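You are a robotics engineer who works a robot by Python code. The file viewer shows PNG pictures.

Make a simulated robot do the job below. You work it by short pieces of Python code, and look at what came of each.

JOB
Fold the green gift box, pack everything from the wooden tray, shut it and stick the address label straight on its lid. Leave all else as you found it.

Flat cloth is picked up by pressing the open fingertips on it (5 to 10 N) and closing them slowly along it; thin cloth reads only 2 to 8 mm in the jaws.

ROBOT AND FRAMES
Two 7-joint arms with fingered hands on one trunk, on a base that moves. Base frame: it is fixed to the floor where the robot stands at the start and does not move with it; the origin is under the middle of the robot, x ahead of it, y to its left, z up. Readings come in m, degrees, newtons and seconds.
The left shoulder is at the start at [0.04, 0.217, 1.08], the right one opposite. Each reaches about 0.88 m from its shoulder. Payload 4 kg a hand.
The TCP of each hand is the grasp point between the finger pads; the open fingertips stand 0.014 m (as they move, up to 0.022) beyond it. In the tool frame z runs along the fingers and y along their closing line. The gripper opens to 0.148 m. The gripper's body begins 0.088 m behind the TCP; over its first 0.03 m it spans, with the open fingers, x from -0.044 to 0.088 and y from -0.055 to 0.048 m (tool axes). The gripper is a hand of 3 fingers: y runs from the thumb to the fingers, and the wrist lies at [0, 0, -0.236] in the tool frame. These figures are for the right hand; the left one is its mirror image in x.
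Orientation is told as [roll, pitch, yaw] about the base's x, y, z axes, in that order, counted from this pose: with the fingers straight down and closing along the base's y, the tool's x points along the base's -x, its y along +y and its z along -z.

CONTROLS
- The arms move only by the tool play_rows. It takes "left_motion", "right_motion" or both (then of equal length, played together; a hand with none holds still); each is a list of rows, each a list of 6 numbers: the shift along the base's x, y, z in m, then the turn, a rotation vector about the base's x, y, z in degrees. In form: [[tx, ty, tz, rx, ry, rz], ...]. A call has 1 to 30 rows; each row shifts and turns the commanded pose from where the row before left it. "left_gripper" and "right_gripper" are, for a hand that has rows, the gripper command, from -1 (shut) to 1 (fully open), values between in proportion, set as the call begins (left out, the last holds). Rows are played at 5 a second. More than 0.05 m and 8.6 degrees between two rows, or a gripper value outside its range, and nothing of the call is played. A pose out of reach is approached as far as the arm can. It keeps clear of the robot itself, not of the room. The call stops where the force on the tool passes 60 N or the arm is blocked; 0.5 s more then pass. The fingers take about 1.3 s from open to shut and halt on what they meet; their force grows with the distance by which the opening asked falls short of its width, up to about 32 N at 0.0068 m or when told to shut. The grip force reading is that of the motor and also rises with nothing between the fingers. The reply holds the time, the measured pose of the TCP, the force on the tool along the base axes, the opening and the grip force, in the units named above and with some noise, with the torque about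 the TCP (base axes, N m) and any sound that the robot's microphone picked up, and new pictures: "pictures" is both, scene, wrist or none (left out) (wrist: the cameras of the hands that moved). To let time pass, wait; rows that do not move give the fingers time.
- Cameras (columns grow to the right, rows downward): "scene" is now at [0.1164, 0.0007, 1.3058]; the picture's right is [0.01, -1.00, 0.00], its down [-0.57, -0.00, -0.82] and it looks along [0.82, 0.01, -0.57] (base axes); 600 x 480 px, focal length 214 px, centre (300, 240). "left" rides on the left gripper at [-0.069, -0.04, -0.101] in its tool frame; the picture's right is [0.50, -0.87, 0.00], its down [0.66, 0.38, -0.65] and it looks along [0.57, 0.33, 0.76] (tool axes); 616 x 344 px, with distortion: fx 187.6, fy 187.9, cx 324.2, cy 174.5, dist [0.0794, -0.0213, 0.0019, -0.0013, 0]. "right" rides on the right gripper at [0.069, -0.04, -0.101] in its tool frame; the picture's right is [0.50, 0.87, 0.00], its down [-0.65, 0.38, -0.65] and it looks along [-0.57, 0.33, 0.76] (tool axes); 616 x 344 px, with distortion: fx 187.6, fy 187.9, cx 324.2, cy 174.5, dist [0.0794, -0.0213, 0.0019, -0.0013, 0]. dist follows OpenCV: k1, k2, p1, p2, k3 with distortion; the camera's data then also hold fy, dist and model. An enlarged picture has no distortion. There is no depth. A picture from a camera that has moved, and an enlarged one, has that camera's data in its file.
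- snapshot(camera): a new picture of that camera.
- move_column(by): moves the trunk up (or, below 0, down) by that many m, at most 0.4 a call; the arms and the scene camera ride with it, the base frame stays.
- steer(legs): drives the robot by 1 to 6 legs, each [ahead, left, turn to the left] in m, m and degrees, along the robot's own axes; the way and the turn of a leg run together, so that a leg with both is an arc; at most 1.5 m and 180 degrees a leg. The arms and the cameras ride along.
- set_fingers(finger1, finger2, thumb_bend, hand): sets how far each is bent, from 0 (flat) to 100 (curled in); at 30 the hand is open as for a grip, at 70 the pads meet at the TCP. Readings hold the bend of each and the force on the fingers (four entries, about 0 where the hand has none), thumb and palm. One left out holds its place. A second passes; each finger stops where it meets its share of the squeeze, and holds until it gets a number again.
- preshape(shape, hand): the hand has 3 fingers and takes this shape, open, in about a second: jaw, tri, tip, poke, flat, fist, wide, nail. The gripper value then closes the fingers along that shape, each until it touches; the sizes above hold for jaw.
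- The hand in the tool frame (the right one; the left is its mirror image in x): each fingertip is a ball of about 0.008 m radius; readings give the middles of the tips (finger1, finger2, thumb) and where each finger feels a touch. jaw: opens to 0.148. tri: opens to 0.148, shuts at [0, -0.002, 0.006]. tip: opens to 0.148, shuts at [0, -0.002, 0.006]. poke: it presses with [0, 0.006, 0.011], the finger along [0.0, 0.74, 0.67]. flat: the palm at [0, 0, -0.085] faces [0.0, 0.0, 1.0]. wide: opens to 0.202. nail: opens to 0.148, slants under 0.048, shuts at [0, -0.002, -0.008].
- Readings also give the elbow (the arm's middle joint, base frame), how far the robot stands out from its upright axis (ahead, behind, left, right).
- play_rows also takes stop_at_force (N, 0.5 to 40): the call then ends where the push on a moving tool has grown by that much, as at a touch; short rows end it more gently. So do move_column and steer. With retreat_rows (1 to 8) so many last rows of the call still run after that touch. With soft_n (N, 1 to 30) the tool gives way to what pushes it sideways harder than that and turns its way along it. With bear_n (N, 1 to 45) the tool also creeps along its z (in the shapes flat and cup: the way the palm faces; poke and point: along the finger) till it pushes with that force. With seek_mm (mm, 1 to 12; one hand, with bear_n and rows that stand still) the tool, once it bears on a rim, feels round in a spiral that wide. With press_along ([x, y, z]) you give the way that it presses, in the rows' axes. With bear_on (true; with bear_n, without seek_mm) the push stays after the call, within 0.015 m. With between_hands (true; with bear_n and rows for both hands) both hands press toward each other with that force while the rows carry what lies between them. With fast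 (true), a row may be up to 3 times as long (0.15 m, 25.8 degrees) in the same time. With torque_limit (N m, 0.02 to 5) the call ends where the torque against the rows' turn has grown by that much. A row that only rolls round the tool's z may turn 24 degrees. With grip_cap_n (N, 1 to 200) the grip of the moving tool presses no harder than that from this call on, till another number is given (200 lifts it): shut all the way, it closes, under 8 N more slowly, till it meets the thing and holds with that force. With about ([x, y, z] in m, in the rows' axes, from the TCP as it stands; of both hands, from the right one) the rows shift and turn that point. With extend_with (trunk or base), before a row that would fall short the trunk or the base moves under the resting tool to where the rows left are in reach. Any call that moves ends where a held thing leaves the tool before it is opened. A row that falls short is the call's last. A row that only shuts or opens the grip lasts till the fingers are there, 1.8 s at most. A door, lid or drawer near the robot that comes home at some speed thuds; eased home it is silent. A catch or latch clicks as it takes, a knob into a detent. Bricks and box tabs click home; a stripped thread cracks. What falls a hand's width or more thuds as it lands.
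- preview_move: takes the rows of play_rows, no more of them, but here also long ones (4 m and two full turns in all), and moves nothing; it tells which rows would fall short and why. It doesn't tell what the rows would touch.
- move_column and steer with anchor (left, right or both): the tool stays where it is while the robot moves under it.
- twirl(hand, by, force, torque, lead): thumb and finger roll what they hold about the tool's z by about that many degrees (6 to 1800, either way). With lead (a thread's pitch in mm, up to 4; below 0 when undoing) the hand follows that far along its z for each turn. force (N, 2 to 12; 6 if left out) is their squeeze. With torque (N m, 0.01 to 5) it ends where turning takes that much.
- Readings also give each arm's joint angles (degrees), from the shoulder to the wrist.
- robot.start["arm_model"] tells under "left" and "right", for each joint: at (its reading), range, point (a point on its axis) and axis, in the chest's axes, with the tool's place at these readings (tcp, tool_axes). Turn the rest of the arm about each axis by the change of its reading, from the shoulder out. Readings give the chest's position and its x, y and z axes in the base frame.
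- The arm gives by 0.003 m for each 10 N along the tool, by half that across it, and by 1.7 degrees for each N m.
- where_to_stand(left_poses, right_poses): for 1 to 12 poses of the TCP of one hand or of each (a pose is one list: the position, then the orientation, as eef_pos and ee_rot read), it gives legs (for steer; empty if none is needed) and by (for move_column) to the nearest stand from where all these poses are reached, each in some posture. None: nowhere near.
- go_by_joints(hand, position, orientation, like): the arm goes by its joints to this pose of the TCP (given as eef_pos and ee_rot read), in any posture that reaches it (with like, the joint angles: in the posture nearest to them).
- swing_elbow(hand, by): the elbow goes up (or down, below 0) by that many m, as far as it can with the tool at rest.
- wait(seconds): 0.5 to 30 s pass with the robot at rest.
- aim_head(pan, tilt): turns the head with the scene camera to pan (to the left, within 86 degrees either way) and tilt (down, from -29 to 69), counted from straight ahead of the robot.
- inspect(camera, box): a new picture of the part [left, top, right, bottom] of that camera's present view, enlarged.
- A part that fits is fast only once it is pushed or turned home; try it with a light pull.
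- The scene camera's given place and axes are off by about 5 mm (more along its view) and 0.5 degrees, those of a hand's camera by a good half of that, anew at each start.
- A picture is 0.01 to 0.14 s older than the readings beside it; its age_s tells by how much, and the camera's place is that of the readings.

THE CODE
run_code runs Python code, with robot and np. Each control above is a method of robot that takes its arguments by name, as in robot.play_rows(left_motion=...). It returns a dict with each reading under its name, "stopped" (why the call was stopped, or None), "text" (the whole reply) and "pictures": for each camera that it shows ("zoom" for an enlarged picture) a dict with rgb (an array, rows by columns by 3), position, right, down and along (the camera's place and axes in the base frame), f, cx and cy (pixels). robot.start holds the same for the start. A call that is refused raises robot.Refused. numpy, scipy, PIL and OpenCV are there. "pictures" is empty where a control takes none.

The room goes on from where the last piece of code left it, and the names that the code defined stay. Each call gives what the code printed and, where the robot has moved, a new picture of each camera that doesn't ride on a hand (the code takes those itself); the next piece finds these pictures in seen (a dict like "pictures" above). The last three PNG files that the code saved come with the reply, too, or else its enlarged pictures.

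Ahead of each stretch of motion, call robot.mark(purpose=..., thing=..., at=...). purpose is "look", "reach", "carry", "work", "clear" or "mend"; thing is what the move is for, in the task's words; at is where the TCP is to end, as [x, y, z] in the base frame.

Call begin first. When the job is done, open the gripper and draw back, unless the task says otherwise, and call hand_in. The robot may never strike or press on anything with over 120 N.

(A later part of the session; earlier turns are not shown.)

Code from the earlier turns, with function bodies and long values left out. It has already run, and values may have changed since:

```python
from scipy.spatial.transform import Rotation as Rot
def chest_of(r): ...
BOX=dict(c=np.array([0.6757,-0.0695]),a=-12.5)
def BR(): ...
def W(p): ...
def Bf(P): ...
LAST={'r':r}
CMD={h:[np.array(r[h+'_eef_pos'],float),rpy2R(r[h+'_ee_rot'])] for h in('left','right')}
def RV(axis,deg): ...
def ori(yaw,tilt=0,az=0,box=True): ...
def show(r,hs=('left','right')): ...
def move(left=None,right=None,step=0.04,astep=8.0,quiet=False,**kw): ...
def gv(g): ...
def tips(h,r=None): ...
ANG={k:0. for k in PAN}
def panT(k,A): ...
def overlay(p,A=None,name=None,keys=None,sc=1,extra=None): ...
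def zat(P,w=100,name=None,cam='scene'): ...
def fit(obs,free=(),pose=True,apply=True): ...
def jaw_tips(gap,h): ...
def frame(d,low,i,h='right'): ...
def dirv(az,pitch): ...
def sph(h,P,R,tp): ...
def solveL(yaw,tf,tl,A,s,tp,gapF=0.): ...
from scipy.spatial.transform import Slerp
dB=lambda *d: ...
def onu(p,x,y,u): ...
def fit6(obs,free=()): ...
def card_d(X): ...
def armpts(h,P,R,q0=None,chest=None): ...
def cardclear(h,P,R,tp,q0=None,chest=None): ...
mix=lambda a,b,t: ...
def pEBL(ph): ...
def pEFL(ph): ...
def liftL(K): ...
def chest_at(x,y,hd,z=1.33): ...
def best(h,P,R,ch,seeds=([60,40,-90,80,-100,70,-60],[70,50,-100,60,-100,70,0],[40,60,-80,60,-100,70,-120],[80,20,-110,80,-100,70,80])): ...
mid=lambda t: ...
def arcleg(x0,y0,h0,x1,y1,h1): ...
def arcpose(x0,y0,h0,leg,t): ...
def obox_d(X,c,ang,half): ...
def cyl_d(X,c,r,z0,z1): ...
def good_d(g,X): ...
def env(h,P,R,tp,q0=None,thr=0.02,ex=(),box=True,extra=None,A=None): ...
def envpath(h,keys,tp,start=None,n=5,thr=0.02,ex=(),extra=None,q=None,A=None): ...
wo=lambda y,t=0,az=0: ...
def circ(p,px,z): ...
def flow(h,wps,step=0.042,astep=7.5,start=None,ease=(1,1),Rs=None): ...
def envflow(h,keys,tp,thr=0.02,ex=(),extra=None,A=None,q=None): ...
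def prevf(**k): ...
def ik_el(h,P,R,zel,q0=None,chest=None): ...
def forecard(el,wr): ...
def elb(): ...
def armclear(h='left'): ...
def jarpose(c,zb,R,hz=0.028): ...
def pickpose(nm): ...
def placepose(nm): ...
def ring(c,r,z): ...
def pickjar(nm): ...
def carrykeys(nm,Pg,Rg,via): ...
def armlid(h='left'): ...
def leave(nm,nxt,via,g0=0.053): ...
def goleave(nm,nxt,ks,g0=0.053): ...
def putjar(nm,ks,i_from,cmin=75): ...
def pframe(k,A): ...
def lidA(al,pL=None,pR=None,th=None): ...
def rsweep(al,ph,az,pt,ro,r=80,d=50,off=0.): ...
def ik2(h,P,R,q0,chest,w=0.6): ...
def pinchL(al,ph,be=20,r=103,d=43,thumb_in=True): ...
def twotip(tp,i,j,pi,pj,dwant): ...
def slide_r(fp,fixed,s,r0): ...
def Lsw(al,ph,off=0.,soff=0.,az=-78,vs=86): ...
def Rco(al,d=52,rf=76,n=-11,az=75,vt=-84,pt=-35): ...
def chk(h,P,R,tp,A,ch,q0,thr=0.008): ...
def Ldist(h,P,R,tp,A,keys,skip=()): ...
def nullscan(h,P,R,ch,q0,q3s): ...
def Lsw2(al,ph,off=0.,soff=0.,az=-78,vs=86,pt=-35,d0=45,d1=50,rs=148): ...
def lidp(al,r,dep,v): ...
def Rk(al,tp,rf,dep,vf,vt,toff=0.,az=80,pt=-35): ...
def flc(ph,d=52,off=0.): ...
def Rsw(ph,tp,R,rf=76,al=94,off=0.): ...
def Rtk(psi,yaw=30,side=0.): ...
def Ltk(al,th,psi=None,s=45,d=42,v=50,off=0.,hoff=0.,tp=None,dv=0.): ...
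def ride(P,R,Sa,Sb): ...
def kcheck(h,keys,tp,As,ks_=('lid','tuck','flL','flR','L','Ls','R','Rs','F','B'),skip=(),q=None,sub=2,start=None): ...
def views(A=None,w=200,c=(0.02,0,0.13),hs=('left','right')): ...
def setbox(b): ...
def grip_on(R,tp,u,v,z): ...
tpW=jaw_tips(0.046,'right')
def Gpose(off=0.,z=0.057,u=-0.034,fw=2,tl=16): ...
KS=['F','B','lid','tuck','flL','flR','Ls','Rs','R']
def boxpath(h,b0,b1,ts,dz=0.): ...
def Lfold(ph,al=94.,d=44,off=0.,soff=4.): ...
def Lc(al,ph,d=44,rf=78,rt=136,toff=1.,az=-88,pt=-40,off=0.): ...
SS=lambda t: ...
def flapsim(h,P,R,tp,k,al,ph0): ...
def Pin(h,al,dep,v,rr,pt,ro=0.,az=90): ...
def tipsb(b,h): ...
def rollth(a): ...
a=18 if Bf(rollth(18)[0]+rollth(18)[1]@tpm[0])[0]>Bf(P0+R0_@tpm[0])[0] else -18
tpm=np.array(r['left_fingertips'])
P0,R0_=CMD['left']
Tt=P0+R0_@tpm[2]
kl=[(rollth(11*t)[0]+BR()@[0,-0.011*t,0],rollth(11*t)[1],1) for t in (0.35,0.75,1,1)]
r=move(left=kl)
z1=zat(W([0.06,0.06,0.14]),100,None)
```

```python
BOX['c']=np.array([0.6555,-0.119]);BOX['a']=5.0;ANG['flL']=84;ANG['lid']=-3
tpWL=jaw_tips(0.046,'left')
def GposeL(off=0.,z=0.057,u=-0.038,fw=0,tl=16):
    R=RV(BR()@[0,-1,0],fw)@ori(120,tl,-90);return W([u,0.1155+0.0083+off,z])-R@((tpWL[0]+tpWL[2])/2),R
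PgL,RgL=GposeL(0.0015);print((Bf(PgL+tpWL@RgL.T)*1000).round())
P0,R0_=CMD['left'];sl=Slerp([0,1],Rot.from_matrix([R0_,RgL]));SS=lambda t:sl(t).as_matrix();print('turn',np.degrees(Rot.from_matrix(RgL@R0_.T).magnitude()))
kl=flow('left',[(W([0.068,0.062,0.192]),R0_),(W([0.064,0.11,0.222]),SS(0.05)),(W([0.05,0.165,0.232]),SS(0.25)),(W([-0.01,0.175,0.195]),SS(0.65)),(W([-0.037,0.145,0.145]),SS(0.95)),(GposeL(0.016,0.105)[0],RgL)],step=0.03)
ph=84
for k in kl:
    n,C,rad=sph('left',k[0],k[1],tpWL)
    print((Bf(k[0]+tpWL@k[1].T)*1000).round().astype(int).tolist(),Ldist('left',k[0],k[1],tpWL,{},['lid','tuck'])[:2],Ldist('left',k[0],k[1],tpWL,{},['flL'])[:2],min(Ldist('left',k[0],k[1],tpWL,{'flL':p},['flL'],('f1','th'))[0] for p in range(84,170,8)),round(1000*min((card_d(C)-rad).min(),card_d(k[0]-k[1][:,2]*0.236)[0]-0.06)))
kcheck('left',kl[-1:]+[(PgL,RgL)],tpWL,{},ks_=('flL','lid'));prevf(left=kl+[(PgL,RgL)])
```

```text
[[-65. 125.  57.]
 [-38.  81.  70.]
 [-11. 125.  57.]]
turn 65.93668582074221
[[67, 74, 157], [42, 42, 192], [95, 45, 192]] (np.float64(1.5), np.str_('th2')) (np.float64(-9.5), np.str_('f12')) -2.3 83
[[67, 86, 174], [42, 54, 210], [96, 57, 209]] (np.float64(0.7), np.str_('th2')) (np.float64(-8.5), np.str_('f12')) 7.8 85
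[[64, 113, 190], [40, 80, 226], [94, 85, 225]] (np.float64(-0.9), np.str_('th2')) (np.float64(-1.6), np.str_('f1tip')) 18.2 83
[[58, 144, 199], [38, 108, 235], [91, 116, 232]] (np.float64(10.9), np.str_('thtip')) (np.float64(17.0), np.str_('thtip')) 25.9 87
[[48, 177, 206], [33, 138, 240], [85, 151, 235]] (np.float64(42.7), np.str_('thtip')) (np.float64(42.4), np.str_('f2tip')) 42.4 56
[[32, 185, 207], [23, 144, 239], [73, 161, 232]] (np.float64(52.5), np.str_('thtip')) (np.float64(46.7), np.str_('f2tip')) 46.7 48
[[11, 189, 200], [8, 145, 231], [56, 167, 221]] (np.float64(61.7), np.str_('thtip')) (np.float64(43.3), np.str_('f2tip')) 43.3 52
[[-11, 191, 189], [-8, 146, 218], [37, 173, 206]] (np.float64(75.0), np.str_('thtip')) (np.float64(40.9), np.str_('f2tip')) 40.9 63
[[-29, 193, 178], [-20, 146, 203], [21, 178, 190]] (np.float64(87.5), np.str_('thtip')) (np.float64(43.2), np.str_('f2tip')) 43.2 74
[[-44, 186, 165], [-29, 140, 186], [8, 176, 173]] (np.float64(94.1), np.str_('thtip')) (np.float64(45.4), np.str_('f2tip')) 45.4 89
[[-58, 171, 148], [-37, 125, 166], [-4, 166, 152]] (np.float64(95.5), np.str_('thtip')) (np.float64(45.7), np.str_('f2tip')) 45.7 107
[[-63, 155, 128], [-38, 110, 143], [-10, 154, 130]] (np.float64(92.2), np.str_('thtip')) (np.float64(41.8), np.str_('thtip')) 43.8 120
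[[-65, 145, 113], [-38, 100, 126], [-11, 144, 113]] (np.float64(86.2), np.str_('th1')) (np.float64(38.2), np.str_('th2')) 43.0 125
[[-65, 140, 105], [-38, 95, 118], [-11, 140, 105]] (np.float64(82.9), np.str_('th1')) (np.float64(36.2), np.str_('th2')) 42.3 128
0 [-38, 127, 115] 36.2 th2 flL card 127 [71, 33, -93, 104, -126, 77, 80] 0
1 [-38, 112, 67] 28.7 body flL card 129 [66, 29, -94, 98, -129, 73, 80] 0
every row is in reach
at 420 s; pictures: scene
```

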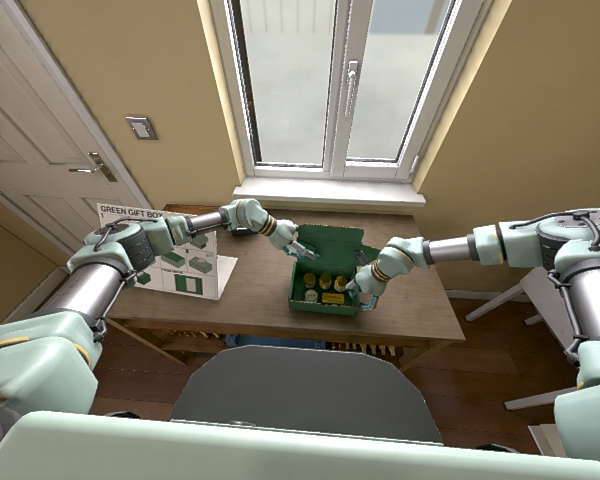

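```python
kl=flow('left',[(W([0.071,0.062,0.193]),R0_),(W([0.068,0.11,0.220]),SS(0.05)),(W([0.045,0.158,0.230]),SS(0.25)),(W([-0.012,0.162,0.195]),SS(0.65)),(W([-0.037,0.14,0.145]),SS(0.95)),(GposeL(0.016,0.105)[0],RgL)],step=0.03)
print([Ldist('left',k[0],k[1],tpWL,{},['flL'])[0] for k in kl])
robot.mark(purpose='reach',thing='left wall of the gift box',at=[float(x) for x in PgL])
r=move(left=kl,left_gripper=gv(0.046),grip_cap_n=50);armclear();print(r['left_bend'],(Bf(tips('left'))*1000).round())
z1,pl=views(hs=('left',))
```

```text
[np.float64(-9.5), np.float64(-7.8), np.float64(-2.0), np.float64(15.5), np.float64(38.2), np.float64(41.4), np.float64(37.4), np.float64(35.2), np.float64(37.1), np.float64(41.2), np.float64(42.4), np.float64(38.5), np.float64(37.1), np.float64(36.2)]
t 423.0 stopped: None
  > left joints allow a turn about the tool's z of: [270.0, -120.0]
left box mm [-36.8 125.7 117.1] W [0.6079 0.003  0.9371] err [ 1.3 -0.8  2.1] rot [8.0, 13.6, 125.7] F(box) [ 0.6  0.1 -0.9] gap 0.0464 gf 0.1 ff [0.1, 0.1, 0.1, 0.0, 0.0, 0.0]
   q [79.7, 31.9, -105.7, 104.8, -118.5, 66.6, 86.3] elbow [0.4876, 0.3054, 1.2594]
elbow [0.4876, 0.3054, 1.2594] arm-card 158
[57.0, 57.0, 57.0] [[-64. 139. 106.]
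 [-37.  94. 121.]
 [ -9. 139. 107.]]
at 423 s; pictures: scene, z.png, l.png
```

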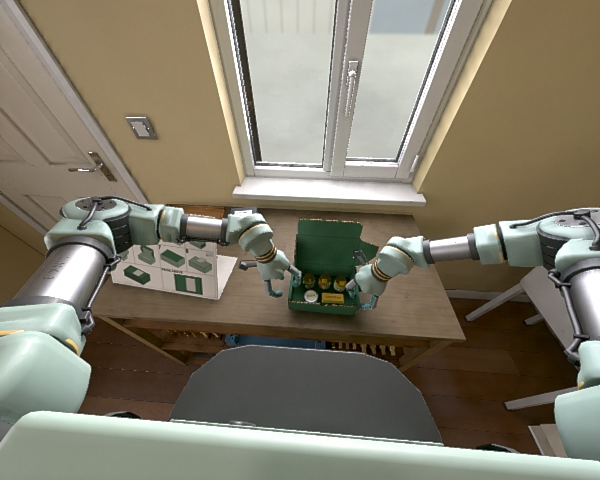

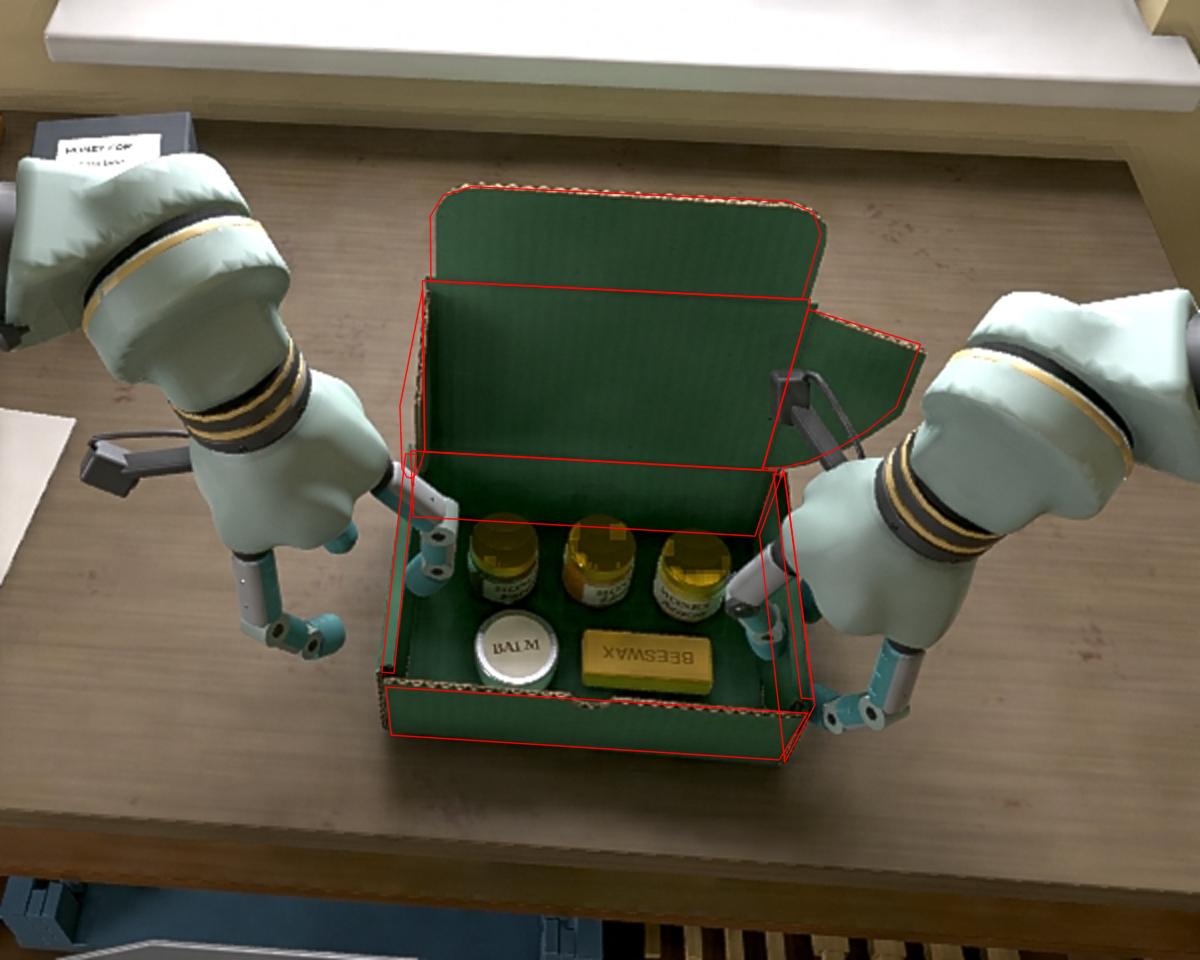

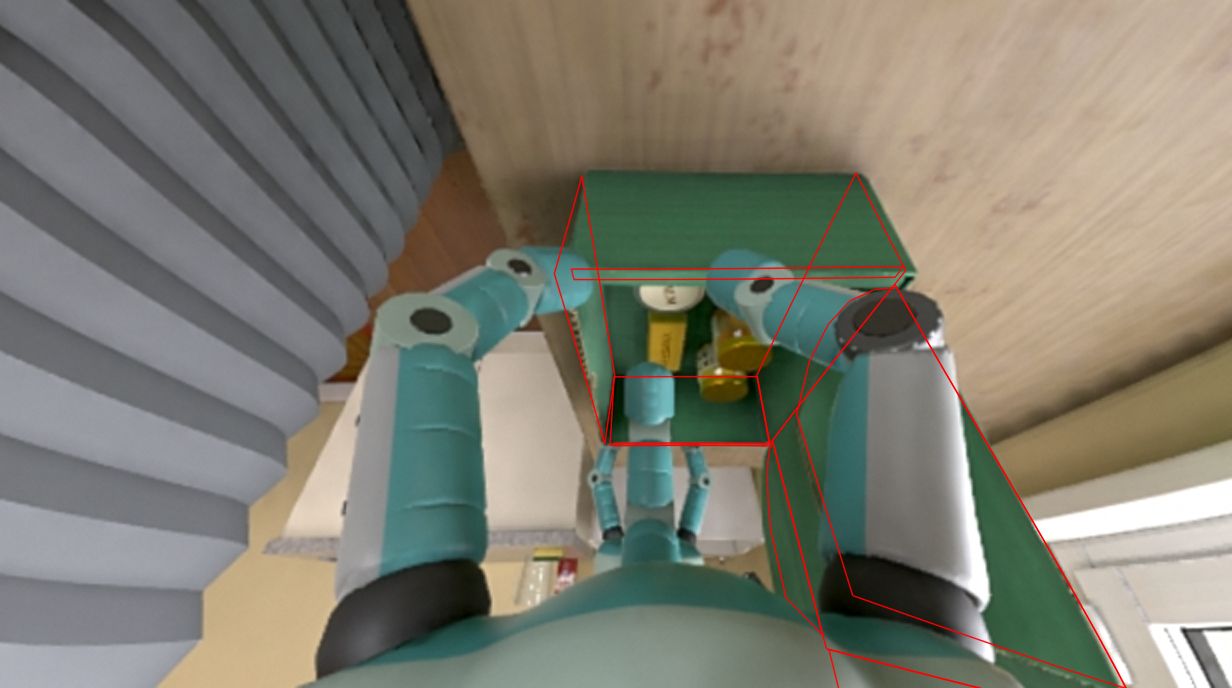

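```python
obs=[(z1,'F',(-147,110.5),(385,682),2),(z1,'F',(-147,-110.5),(808,712),2),(z1,'lid',(290,102),(426,278),2),(z1,'lid',(290,-102),(816,305),2),
(z1,'flR',(261.5,-166),(924,352),2),(z1,'flL',(261.5,166),(419,404),2),(z1,'tuck',(356.5,77),(474,185),2),(z1,'L',(-75,113.5),(385,728),2),(z1,'Ls',(71.5,186.5),(406,450),2),
(pl,'L',(-75,113.5),(583,173),2),(pl,'L',(75,113.5),(860,175),2),(pl,'F',(-147,-110.5),(606,443),2)]
fit(obs,free=('lid','flL'))
PgL,RgL=GposeL(0.001)
r=move(left=flow('left',[(GposeL(0.008,0.066)[0],RgL),(PgL,RgL)],step=0.015))
robot.mark(purpose='work',thing='left wall of the gift box',at=[float(x) for x in PgL])
r=robot.set_fingers(finger2=85,hand='left');LAST['r']=r;show(r);print(r['left_bend'],(Bf(tips('left'))*1000).round(1))
z1,pl=views(hs=('left',))
```

```text
pose [ 0.657  -0.1199] 4.15 {'lid': -2.2, 'flL': 91.7} res mm [0.6 0.9 0.6 1.4 2.3 1.1 1.3 1.7 1.8 1.5 2.5 1.9]
t 424.6 stopped: None
  > left joints allow a turn about the tool's z of: [270.0, -120.0]
left box mm [-38.3 111.5  68.4] W [ 0.6107 -0.0115  0.8884] err [-0.3 -0.1  1.4] rot [8.2, 13.5, 125.2] F(box) [-0.3 -0.1  0.2] gap 0.0464 gf 0.0 ff [0.1, 0.0, 0.0, 0.0, 0.0, 0.1]
   q [74.5, 27.9, -107.1, 98.2, -120.3, 62.5, 86.0] elbow [0.491, 0.2846, 1.2267]
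t 425.7 stopped: None
left box mm [-38.  110.5  66.5] W [ 0.6111 -0.0125  0.8865] err [ 0.1 -1.1 -0.5] rot [8.2, 13.6, 125.0] F(box) [ 0.7 -6.1 -0.7] gap 0.0395 gf 7.9 ff [2.2, 10.5, 0.1, 0.1, 2.9, 0.0]
   q [74.4, 27.6, -107.1, 98.1, -120.4, 62.5, 86.2] elbow [0.4937, 0.2789, 1.2262]
right box mm [ -33.7 -102.2   66.1] W [ 0.6308 -0.2243  0.8861] err [ 0.7  0.2 -0.4] rot [-16.1, 2.0, -175.2] F(box) [-0.2  4.   0.4] gap 0.0206 gf 12.7 ff [6.6, 4.5, 0.0, 0.1, 15.1, 0.0]
   q [86.4, 37.0, -126.8, 102.3, -109.1, 43.1, -34.5] elbow [0.5408, -0.4921, 1.2909]
[57.0, 72.0, 57.0] [[-65.2 125.4  56.1]
 [-37.7 102.4  69.8]
 [-10.6 123.6  56.8]]
at 426 s; pictures: scene, z.png, l.png
```

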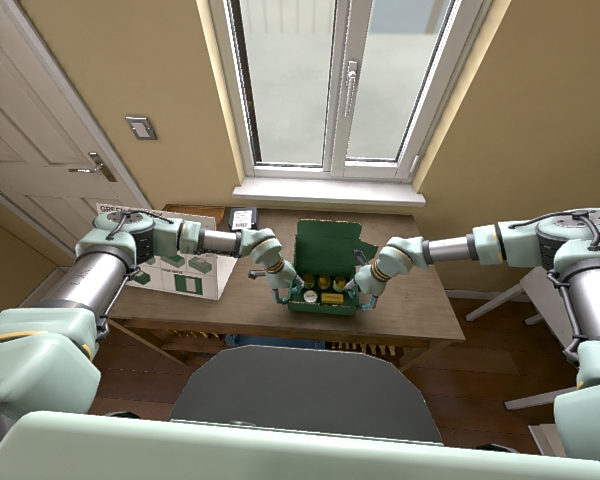

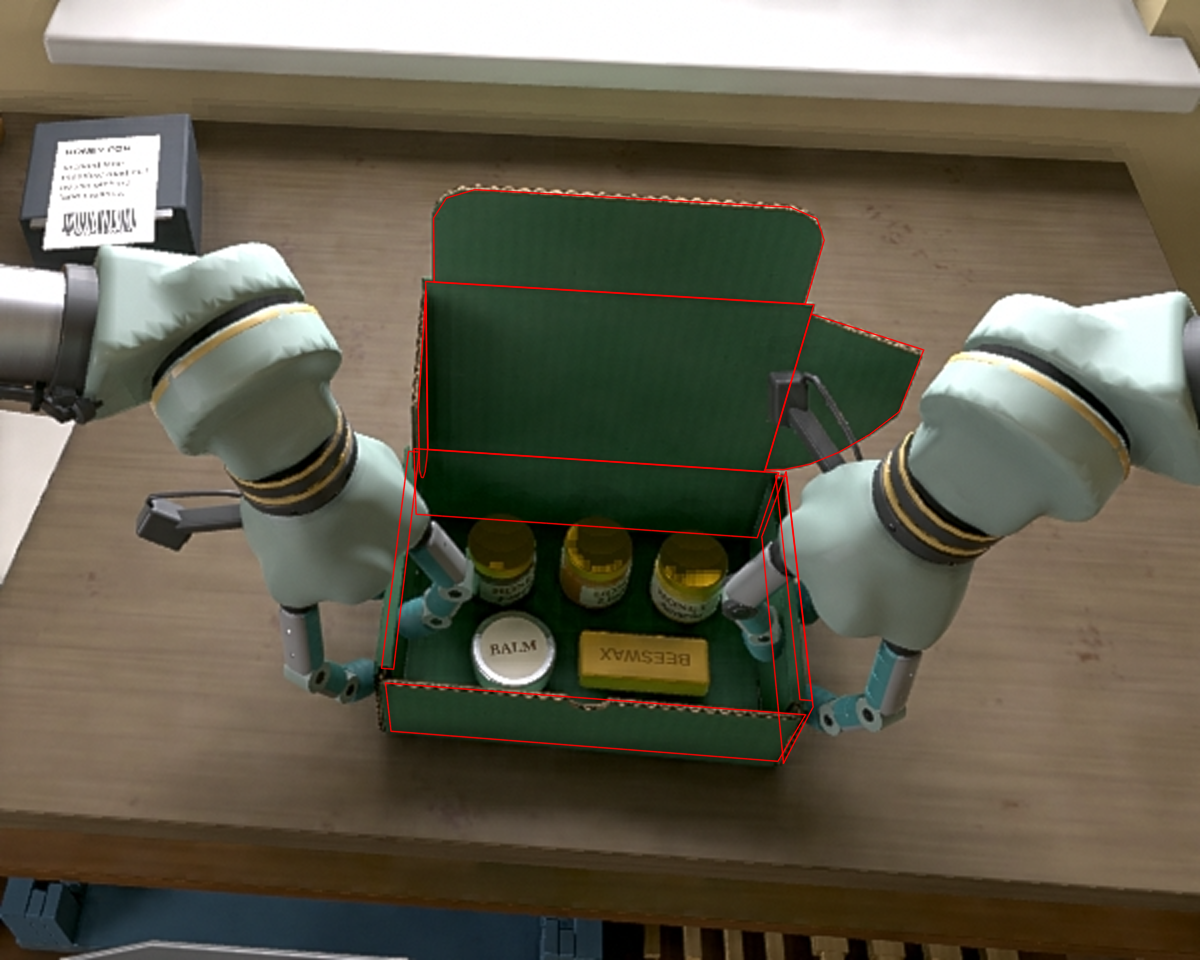

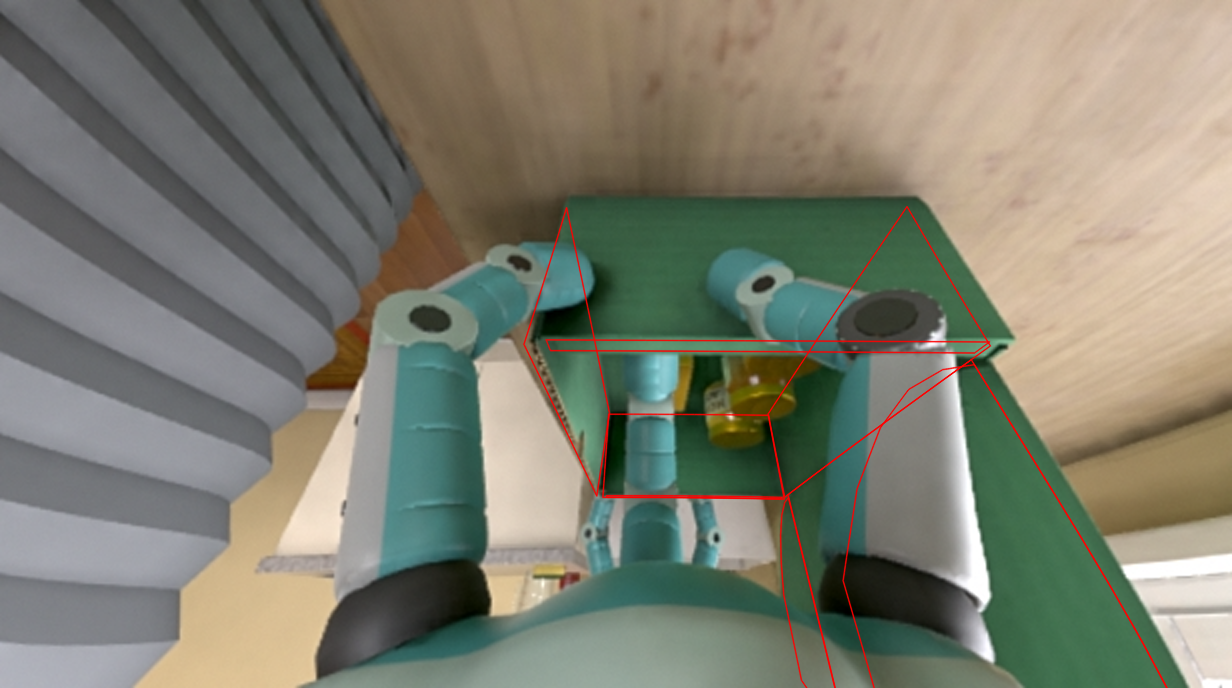

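```python
from scipy.optimize import brentq
BOX['c']=np.array([0.657,-0.1178])
gK=0.037;tpK=jaw_tips(gK,'right')
def tuckn(X,A):
    Rk,t=panT('tuck',{**ANG,**A});Q=((Bf(X)-t)@Rk)*1000;return Q[0]-290,Q[1],Q[2]
def Rroll(th,iS,iQ,al=92.,az=80,pt=-8,vS=-80,soff=0.,qoff=0.,tp=None,rS=None):
    tp=tpK if tp is None else tp;A=lidA(al,None,None,th)
    rS=min(133,143.5-(9.2+soff)*np.tan(np.radians(max(th,1))/2)-0.5) if rS is None else rS
    S=W(lidp(al,rS,8.8+soff,vS));d=dirv(az,pt)
    def pose(c):
        R=frame(d,np.array([np.sin(np.radians(c)),0,np.cos(np.radians(c))]),iS,'right');return S-R@tp[iS],R
    def g(c):
        P,R=pose(c);return tuckn(P+R@tp[iQ],A)[2]+8.6+qoff
    c=brentq(g,175-th-45,175-th+45);P,R=pose(c);return P,R,A,c,tuckn(P+R@tp[iQ],A)
ch=chest_of(LAST['r'])
for iS,iQ,q in ((0,2,[70,40,-100,70,-50,60,-45]),(2,1,[70,40,-100,70,-50,60,75])):
  for th in (0,30,60,90,110,128):
    P,R,A,c,tq=Rroll(th,iS,iQ);print(th,round(c),np.round(tq).astype(int).tolist(),end=' ');q=chk('right',P,R,tpK,A,ch,q,thr=0.003)
```

```text
0 176 [31, -78, -9] [[70, -80, 208], [46, -70, 245], [91, -78, 249]] az 80 pt -8 {'f13-lid': 1, 'f1tip-lid': 0, 'th2-tuck': -4, 'th3-tuck': -3, 'thtip-tuck': 0}  q [56, 47, -77, 74, -31, 59, -66] 0
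30 152 [34, -74, -9] [[70, -80, 208], [32, -70, 232], [72, -74, 253]] az 80 pt -8 {'f13-lid': 1, 'f1tip-lid': 0, 'th2-tuck': -3, 'th3-tuck': -1, 'thtip-tuck': 0, 'f11-flR': -5, 'f12-flR': -2}  q [52, 47, -71, 77, -36, 58, -87] 0
60 124 [40, -71, -9] [[70, -80, 208], [25, -72, 210], [51, -71, 248]] az 80 pt -8 {'f12-lid': 2, 'f13-lid': 1, 'f1tip-lid': 0, 'th2-tuck': 0, 'th3-tuck': 0, 'thtip-tuck': 0, 'f11-flR': -9, 'f12-flR': -8}  q [47, 47, -65, 78, -41, 59, -114] 0
90 91 [48, -70, -9] [[70, -80, 208], [30, -76, 185], [31, -70, 230]] az 80 pt -8 {'f12-lid': 1, 'f13-lid': 1, 'f1tip-lid': 0, 'f12-tuck': -1, 'f13-tuck': 0, 'f1tip-tuck': 2, 'th2-tuck': 2, 'th3-tuck': 1, 'thtip-tuck': 0, 'f11-flR': 3, 'f12-flR': -2}  q [42, 45, -59, 77, -47, 61, -146] 0
110 70 [53, -71, -9] [[70, -80, 205], [41, -80, 169], [25, -71, 212]] az 80 pt -8 {'f12-lid': 1, 'f13-lid': 1, 'f1tip-lid': 0, 'f12-tuck': -3, 'f13-tuck': -2, 'f1tip-tuck': 1, 'th3-tuck': 1, 'thtip-tuck': 0, 'f12-flR': -2}  q [31, 36, -33, 75, -74, 75, -160] 0
128 52 [59, -73, -9] [[70, -80, 199], [53, -83, 156], [25, -73, 192]] az 80 pt -8 {'f12-lid': 2, 'f13-lid': 1, 'f1tip-lid': 0, 'f12-tuck': -3, 'f13-tuck': -2, 'f1tip-tuck': 1, 'th3-tuck': 1, 'thtip-tuck': 0, 'f12-flR': -2}  q [26, 31, -20, 77, -90, 81, -172] 9
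0 176 [31, -78, -9] [[46, -70, 245], [91, -78, 249], [70, -80, 208]] az 80 pt -8 {'th3-lid': 1, 'thtip-lid': 0, 'f22-tuck': -4, 'f23-tuck': -3, 'f2tip-tuck': 0}  q [56, 47, -77, 74, -31, 59, 54] 0
30 152 [34, -74, -9] [[32, -70, 232], [72, -74, 253], [70, -80, 208]] az 80 pt -8 {'th3-lid': 1, 'thtip-lid': 0, 'f22-tuck': -3, 'f23-tuck': -1, 'f2tip-tuck': 0, 'th1-flR': -5, 'th2-flR': -2}  q [52, 47, -71, 77, -36, 58, 33] 0
60 124 [40, -71, -9] [[25, -72, 210], [51, -71, 248], [70, -80, 208]] az 80 pt -8 {'th2-lid': 2, 'th3-lid': 1, 'thtip-lid': 0, 'f22-tuck': 0, 'f23-tuck': 0, 'f2tip-tuck': 0, 'th1-flR': -9, 'th2-flR': -8}  q [47, 47, -65, 78, -41, 59, 6] 0
90 91 [48, -70, -9] [[30, -76, 185], [31, -70, 230], [70, -80, 208]] az 80 pt -8 {'th2-lid': 1, 'th3-lid': 1, 'thtip-lid': 0, 'f22-tuck': 2, 'f23-tuck': 1, 'f2tip-tuck': 0, 'th2-tuck': -1, 'th3-tuck': 0, 'thtip-tuck': 2, 'th1-flR': 3, 'th2-flR': -2}  q [43, 45, -59, 77, -47, 61, -26] 0
110 70 [53, -71, -9] [[41, -80, 169], [25, -71, 212], [70, -80, 205]] az 80 pt -8 {'th2-lid': 1, 'th3-lid': 1, 'thtip-lid': 0, 'f23-tuck': 1, 'f2tip-tuck': 0, 'th2-tuck': -3, 'th3-tuck': -2, 'thtip-tuck': 1, 'th2-flR': -2}  q [40, 44, -56, 75, -50, 64, -48] 0
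128 52 [59, -73, -9] [[53, -83, 156], [25, -73, 192], [70, -80, 199]] az 80 pt -8 {'th2-lid': 2, 'th3-lid': 1, 'thtip-lid': 0, 'f23-tuck': 1, 'f2tip-tuck': 0, 'th2-tuck': -3, 'th3-tuck': -2, 'thtip-tuck': 1, 'th2-flR': -2}  q [39, 41, -53, 71, -53, 67, -67] 0
at 426 s; pictures: none, as the robot has not moved
```

```python
gK=0.035;tpK=jaw_tips(gK,'right');ch=chest_of(LAST['r'])
def clk(h,az,pt,c,i=2):
    d=dirv(az,pt);up=dirv(az,pt+90);far=np.cross(d,up)*(1 if h=='right' else -1)
    return frame(d,up*np.cos(np.radians(c))+far*np.sin(np.radians(c)),i,h)
Pk,Rk0,_,c0,_=Rroll(-22,2,1,az=84,pt=-6,vS=-83,soff=6);print(c0,(Bf(Pk+tpK@Rk0.T)*1000).round())
P0,R0_=CMD['right'];print(np.degrees(Rot.from_matrix(clk('right',90,-74,0)@R0_.T).magnitude()))
wp=[(P0+[0,0,0.001],R0_),(W([-0.036,-0.118,0.112]),R0_),(W([-0.035,-0.152,0.17]),clk('right',88,-52,30)),(W([0.01,-0.165,0.218]),clk('right',86,-26,105)),(Pk-Rk0[:,2]*0.055+BR()@[-0.006,0,0.004],clk('right',84,-8,c0-8)),(Pk,Rk0)]
kr=[(wp[0][0],R0_,2)]+flow('right',wp[1:],start=wp[0],astep=8.2)
kcheck('right',kr[3:],jaw_tips(0.04,'right'),{});prevf(right=kr)
ths=[-12,0,8,16,24,32,40,48,56,64,72,80,88,96,104,112,119,125,129]
kr1=[];q=np.array([56,47,-77,74,-31,59,54.])
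for th in ths:
    P,R,A,c,tq=Rroll(th,2,1,az=np.interp(th,[0,40,90,128],[84,80,83,87]),pt=np.interp(th,[0,90],[-6,-3]),vS=-83,soff=np.interp(th,[-22,0],[6,0]));kr1.append((P,R,1))
    if th in(0,32,56,80,104,129): print(th,np.round(tq).astype(int).tolist(),Ldist('right',P,R,tpK,A,['flR'],('th',))[:2],end=' ');q=chk('right',P,R,tpK,A,ch,q,thr=0.0)
prevf(right=kr+kr1)
```

```text
201.3350547145833 [[ 58. -78. 251.]
 [ 99. -84. 235.]
 [ 64. -83. 208.]]
2.1025742968230174
0 [-37, -129, 132] 35.6 cam tuck card  [91, 46, -121, 106, -98, 49, -42] 0
1 [-37, -137, 146] 49.8 cam flR card  [90, 50, -118, 105, -91, 49, -44] 0
2 [-36, -144, 156] 58.1 cam flR card  [88, 54, -115, 104, -85, 49, -46] 0
3 [-36, -150, 165] 66.1 cam flR card  [86, 56, -113, 103, -79, 49, -46] 0
4 [-35, -153, 172] 73.8 cam flR card  [84, 58, -110, 102, -73, 49, -46] 0
5 [-33, -154, 179] 76.9 th1 flR card  [83, 59, -109, 100, -68, 52, -44] 0
6 [-29, -156, 185] 71.7 th1 flR card  [83, 59, -108, 97, -64, 54, -43] 0
7 [-25, -158, 191] 66.7 th1 flR card  [82, 59, -107, 94, -59, 56, -41] 0
8 [-20, -160, 196] 61.9 th1 flR card  [81, 58, -106, 92, -55, 58, -38] 0
9 [-15, -161, 201] 57.7 th1 flR card  [80, 58, -105, 89, -52, 60, -35] 0
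10 [-9, -162, 205] 52.6 thtip flR card  [79, 58, -105, 87, -48, 61, -32] 0
11 [-3, -163, 209] 46.9 thtip flR card  [78, 58, -105, 85, -44, 62, -28] 0
12 [2, -164, 213] 42.0 thtip flR card  [77, 58, -104, 84, -40, 62, -23] 0
13 [8, -165, 216] 38.0 thtip flR card  [76, 58, -104, 83, -37, 62, -18] 0
14 [12, -165, 219] 34.8 thtip flR card  [76, 58, -104, 82, -34, 63, -14] 0
15 [17, -165, 223] 32.3 thtip flR card  [77, 57, -105, 79, -32, 66, -9] 0
16 [21, -165, 226] 30.3 thtip flR card  [77, 55, -106, 76, -30, 69, -4] 0
17 [25, -164, 229] 28.7 thtip flR card  [77, 54, -107, 74, -28, 72, 1] 0
18 [29, -163, 231] 27.5 thtip flR card  [77, 53, -108, 72, -26, 74, 7] 0
19 [34, -162, 234] 26.5 thtip flR card  [77, 52, -109, 70, -24, 76, 12] 0
20 [38, -160, 236] 25.6 thtip flR card  [77, 51, -110, 68, -22, 77, 18] 0
21 [43, -157, 238] 24.8 thtip flR card  [77, 50, -111, 67, -19, 78, 24] 0
22 [48, -154, 240] 23.7 thtip flR card  [77, 50, -112, 66, -16, 79, 30] 0
23 [53, -150, 241] 22.4 thtip flR card  [77, 49, -113, 66, -13, 79, 36] 0
24 [58, -145, 242] 20.7 thtip flR card  [77, 48, -114, 65, -10, 78, 43] 0
25 [64, -133, 241] 16.1 thtip flR card  [76, 47, -115, 65, -7, 77, 48] 0
26 [70, -102, 235] 6.8 f2tip tuck card  [75, 43, -114, 65, -3, 74, 52] 0
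27 [73, -87, 232] 7.6 thtip lid card  [75, 42, -114, 65, -2, 72, 53] 0
every row is in reach
0 [29, -81, -9] (np.float64(19.9), np.str_('body')) [[47, -77, 245], [91, -81, 247], [70, -83, 208]] az 84 pt -6 {'thtip-lid': 0, 'f22-tuck': -1, 'f23-tuck': -2, 'f2tip-tuck': 0}  q [57, 44, -78, 67, -33, 70, 50] 0
32 [33, -79, -9] (np.float64(20.2), np.str_('body')) [[33, -75, 231], [72, -79, 252], [70, -83, 208]] az 81 pt -5 {'thtip-lid': 0, 'f22-tuck': -2, 'f23-tuck': -2, 'f2tip-tuck': 0, 'th1-flR': -6, 'th2-flR': -3}  q [51, 46, -70, 73, -35, 64, 28] 0
56 [38, -78, -9] (np.float64(19.3), np.str_('body')) [[27, -76, 214], [55, -78, 249], [70, -83, 208]] az 81 pt -4 {'thtip-lid': 0, 'f22-tuck': -1, 'f23-tuck': -1, 'f2tip-tuck': 0, 'th1-flR': -11, 'th2-flR': -8}  q [47, 45, -65, 74, -38, 65, 6] 0
80 [44, -77, -9] (np.float64(19.1), np.str_('body')) [[28, -78, 194], [38, -77, 238], [70, -83, 208]] az 82 pt -3 {'thtip-lid': 0, 'f22-tuck': 0, 'f2tip-tuck': 0, 'th1-flR': -3, 'th2-flR': -6}  q [44, 43, -60, 71, -43, 70, -22] 0
104 [50, -78, -9] (np.float64(19.5), np.str_('body')) [[38, -82, 175], [28, -78, 218], [70, -83, 206]] az 84 pt -3 {'f2tip-tuck': 0, 'th3-tuck': 0, 'th2-flR': -5}  q [43, 40, -57, 65, -49, 77, -51] 0
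129 [58, -81, -9] (np.float64(9.9), np.str_('f11')) [[54, -84, 157], [26, -81, 191], [70, -83, 198]] az 87 pt -3 {'thtip-lid': 0, 'f2tip-tuck': 0, 'th3-tuck': 0, 'th2-flR': -6}  q [44, 36, -56, 56, -55, 86, -82] 0
every row is in reach
at 426 s; pictures: scene
```

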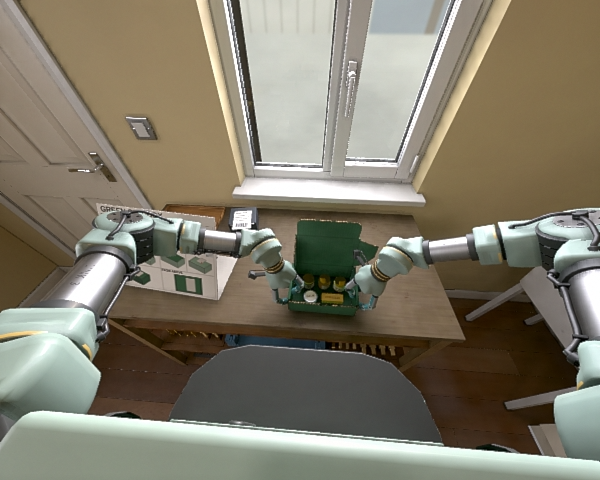

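```python
kr=[(wp[0][0],R0_,2)]+flow('right',wp[1:-1],start=wp[0],astep=8.2)
print([Ldist('right',k[0],k[1],tpW,{},['flR','lid','tuck','Rs'])[0] for k in kr])
robot.mark(purpose='reach',thing='tuck of the lid',at=[float(x) for x in Pk])
r=move(right=kr,right_gripper=gv(0.046));show(r,['left']);print((Bf(tips('right'))*1000).round())
z1,pr=views(hs=('right',))
```

```text
[np.float64(-1.7), np.float64(-0.1), np.float64(23.0), np.float64(35.2), np.float64(49.4), np.float64(57.8), np.float64(65.5), np.float64(73.5), np.float64(76.6), np.float64(71.3), np.float64(66.3), np.float64(61.6), np.float64(56.9), np.float64(50.7), np.float64(45.0), np.float64(40.0), np.float64(35.8), np.float64(32.6), np.float64(29.8), np.float64(27.4), np.float64(25.4), np.float64(23.8), np.float64(22.5), np.float64(21.6), np.float64(20.8), np.float64(20.2), np.float64(19.7), np.float64(19.3), np.float64(18.9), np.float64(18.8)]
t 433.8 stopped: None
  > right joints allow a turn about the tool's z of: [140.0, -240.0]
right box mm [  61.9 -141.8  241. ] W [ 0.729  -0.2547  1.061 ] err [ 0.8  0.1 -0.9] rot [82.0, 13.4, -3.5] F(box) [ 0.1 -0.4  0.4] gap 0.0468 gf 0.2 ff [0.0, 0.0, 0.1, 0.0, 0.1, 0.1]
   q [78.4, 47.8, -117.8, 66.8, -5.2, 77.1, 44.8] elbow [0.4968, -0.5537, 1.2568]
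t 433.8 stopped: None
  > right joints allow a turn about the tool's z of: [140.0, -240.0]
left box mm [-37.7 108.8  66.9] W [ 0.6115 -0.012   0.8869] err [ 0.5 -0.6 -0.1] rot [8.0, 13.3, 125.3] F(box) [ 0.8 -0.6 -0.3] gap 0.0396 gf 9.5 ff [3.8, 9.4, 0.0, 0.1, 6.1, 0.0]
   q [74.6, 27.8, -107.2, 98.3, -120.5, 62.7, 86.3] elbow [0.4955, 0.284, 1.2258]
[[  40. -131.  262.]
 [  93. -138.  248.]
 [  55. -140.  211.]]
at 434 s; pictures: scene, z.png, r.png
```

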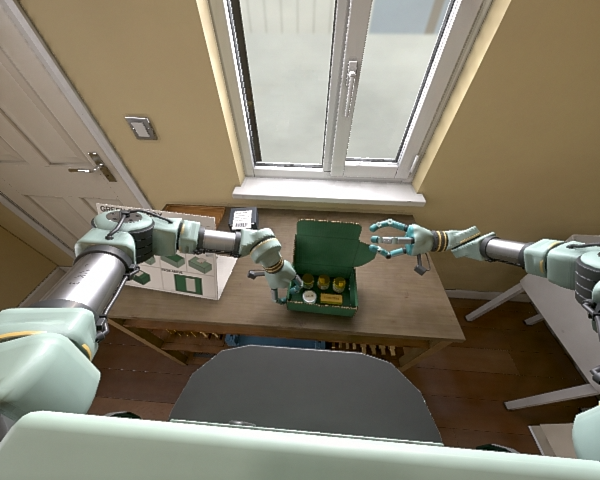

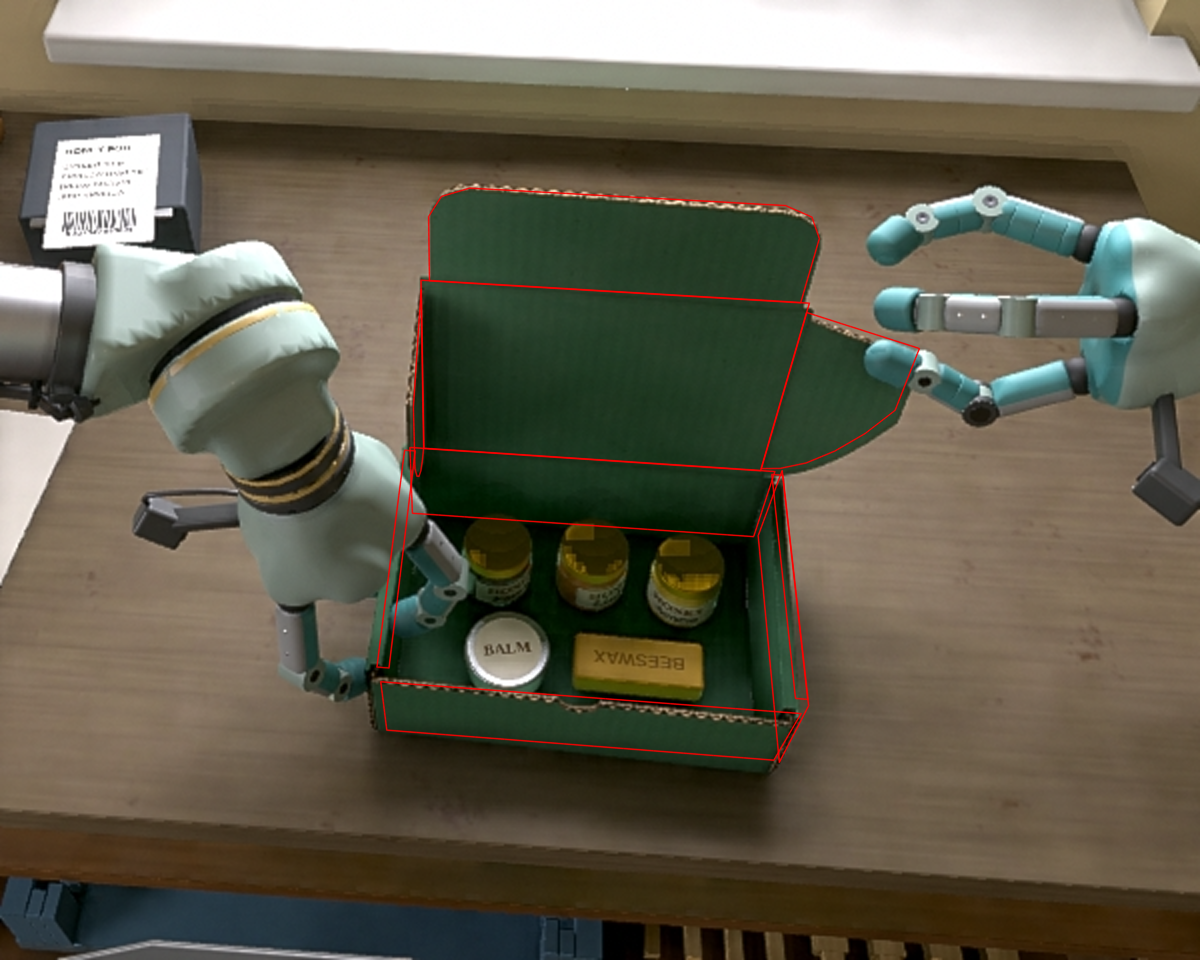

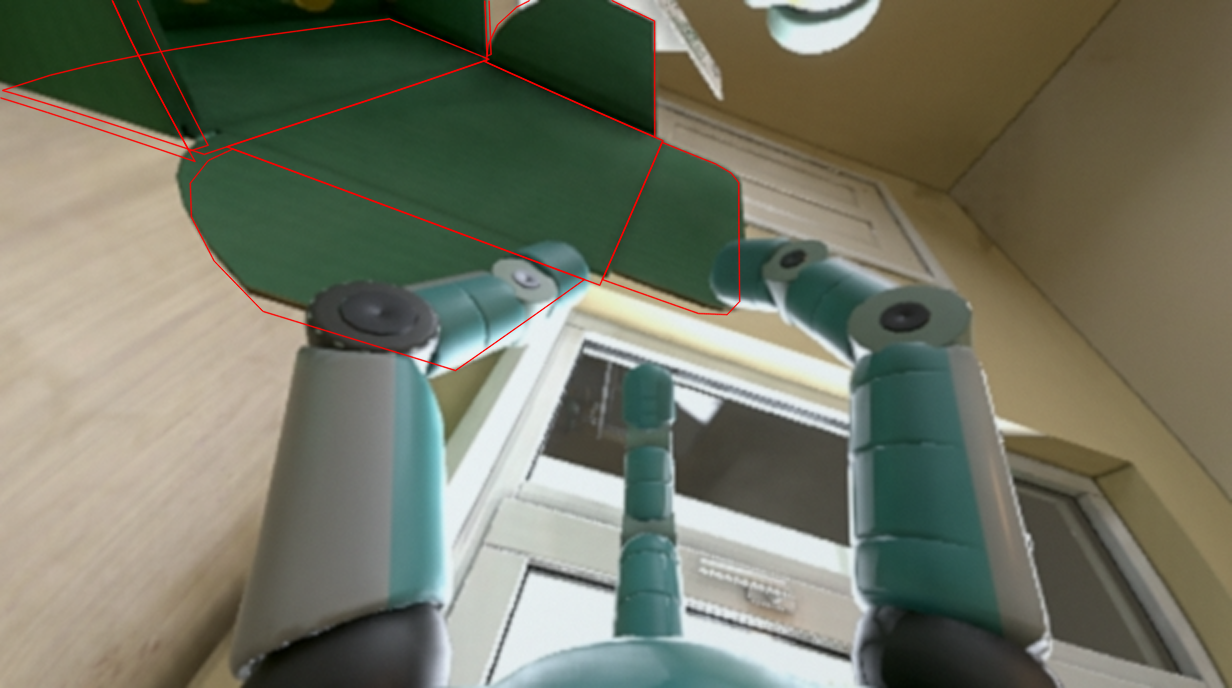

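```python
obs=[(z1,'F',(-147,110.5),(375,681),2),(z1,'F',(-147,-110.5),(797,718),2),(z1,'lid',(290,102),(420,278),2),(z1,'lid',(290,-102),(810,308),2),
(z1,'flL',(261.5,166),(410,404),2),(z1,'tuck',(356.5,77),(469,185),2),(z1,'L',(-75,113.5),(375,727),2),(z1,'R',(-75,-113.5),(775,770),2),
(pr,'flR',(210,-166),(253,290),2),(pr,'lid',(290,-102),(603,277),2),(pr,'flL',(261.5,166),(654,20),2),(pr,'lid',(290,102),(661,139),2)]
fit(obs,free=('lid','flL'));overlay(pr,None,'r.png',KS,sc=2)
al0=90-ANG['lid'];print(al0)
Pk,Rk0,_,c0,_=Rroll(-22,2,1,al=al0,az=84,pt=-6,vS=-82,soff=6)
kr0=flow('right',[(Pk-Rk0[:,2]*0.03,Rk0),(Pk,Rk0)],step=0.02)
kcheck('right',kr0,tpK,{})
```

```text
pose [ 0.655  -0.1163] 2.92 {'lid': -2.2, 'flL': 91.5} res mm [0.8 1.6 0.7 0.2 0.9 1.3 1.4 1.  1.6 0.9 0.6 1.6]
92.23906819458688
0 [69, -124, 237] 10.7 thtip flR card  [77, 46, -118, 67, -2, 75, 49] 0
1 [72, -105, 234] 6.6 f2tip tuck card  [77, 44, -118, 67, 1, 72, 51] 0
2 [74, -86, 232] 6.3 f23 tuck card  [76, 43, -117, 69, 3, 69, 52] 0
at 434 s; pictures: r.png
```

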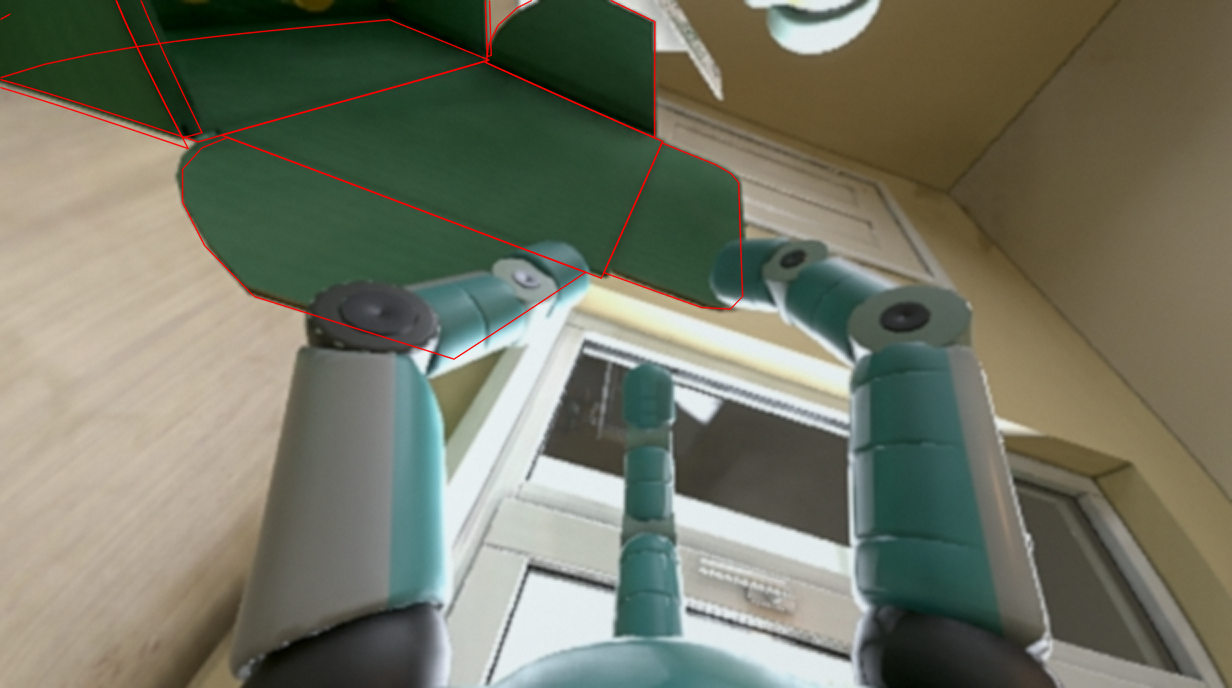

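```python
def rollkeys(ths,al):
    return [(*Rroll(th,2,1,al=al,az=np.interp(th,[0,40,90,128],[84,80,83,87]),pt=np.interp(th,[0,90],[-6,-3]),vS=-82,soff=np.interp(th,[-22,0],[6,0]))[:2],1) for th in ths]
kr0=flow('right',[(Pk-Rk0[:,2]*0.03,Rk0),(Pk,Rk0)],step=0.014)
kr1=rollkeys([-15,-8,0,8,16,24,32,40,48,55,60],al0)
robot.mark(purpose='work',thing='tuck of the lid',at=[float(x) for x in kr1[-1][0]])
r=move(right=kr0+kr1,right_gripper=gv(gK));show(r,['left']);print((Bf(tips('right'))*1000).round())
z1,pr=views({'tuck':60},hs=('right',))
```

```text
t 438.0 stopped: None
  > right joints allow a turn about the tool's z of: [220.0, -180.0]
right box mm [ 49.4 -81.1 220.5] W [ 0.7085 -0.1947  1.0405] err [ 0.1  2.7 -2.2] rot [83.1, -53.9, -0.7] F(box) [-2.9  3.3 -3.3] gap 0.0343 gf 0.1 ff [0.0, 9.0, 0.0, 0.0, 12.4, 0.0]
   q [60.5, 48.7, -92.8, 77.4, -10.4, 58.5, -13.9] elbow [0.469, -0.5539, 1.1976]
t 438.0 stopped: None
  > right joints allow a turn about the tool's z of: [220.0, -180.0]
left box mm [-37.1 104.2  69.3] W [ 0.6127 -0.0141  0.8893] err [ 1.7 -2.7  2.3] rot [8.0, 13.7, 125.6] F(box) [ 2.8 -3.8  1.4] gap 0.041 gf 12.1 ff [0.1, 14.2, 0.0, 0.1, 10.0, 0.1]
   q [74.2, 27.7, -107.0, 98.0, -120.9, 62.2, 86.8] elbow [0.4941, 0.2836, 1.2266]
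[[ 27. -72. 210.]
 [ 58. -74. 247.]
 [ 69. -80. 206.]]
at 439 s; pictures: scene, z.png, r.png
```

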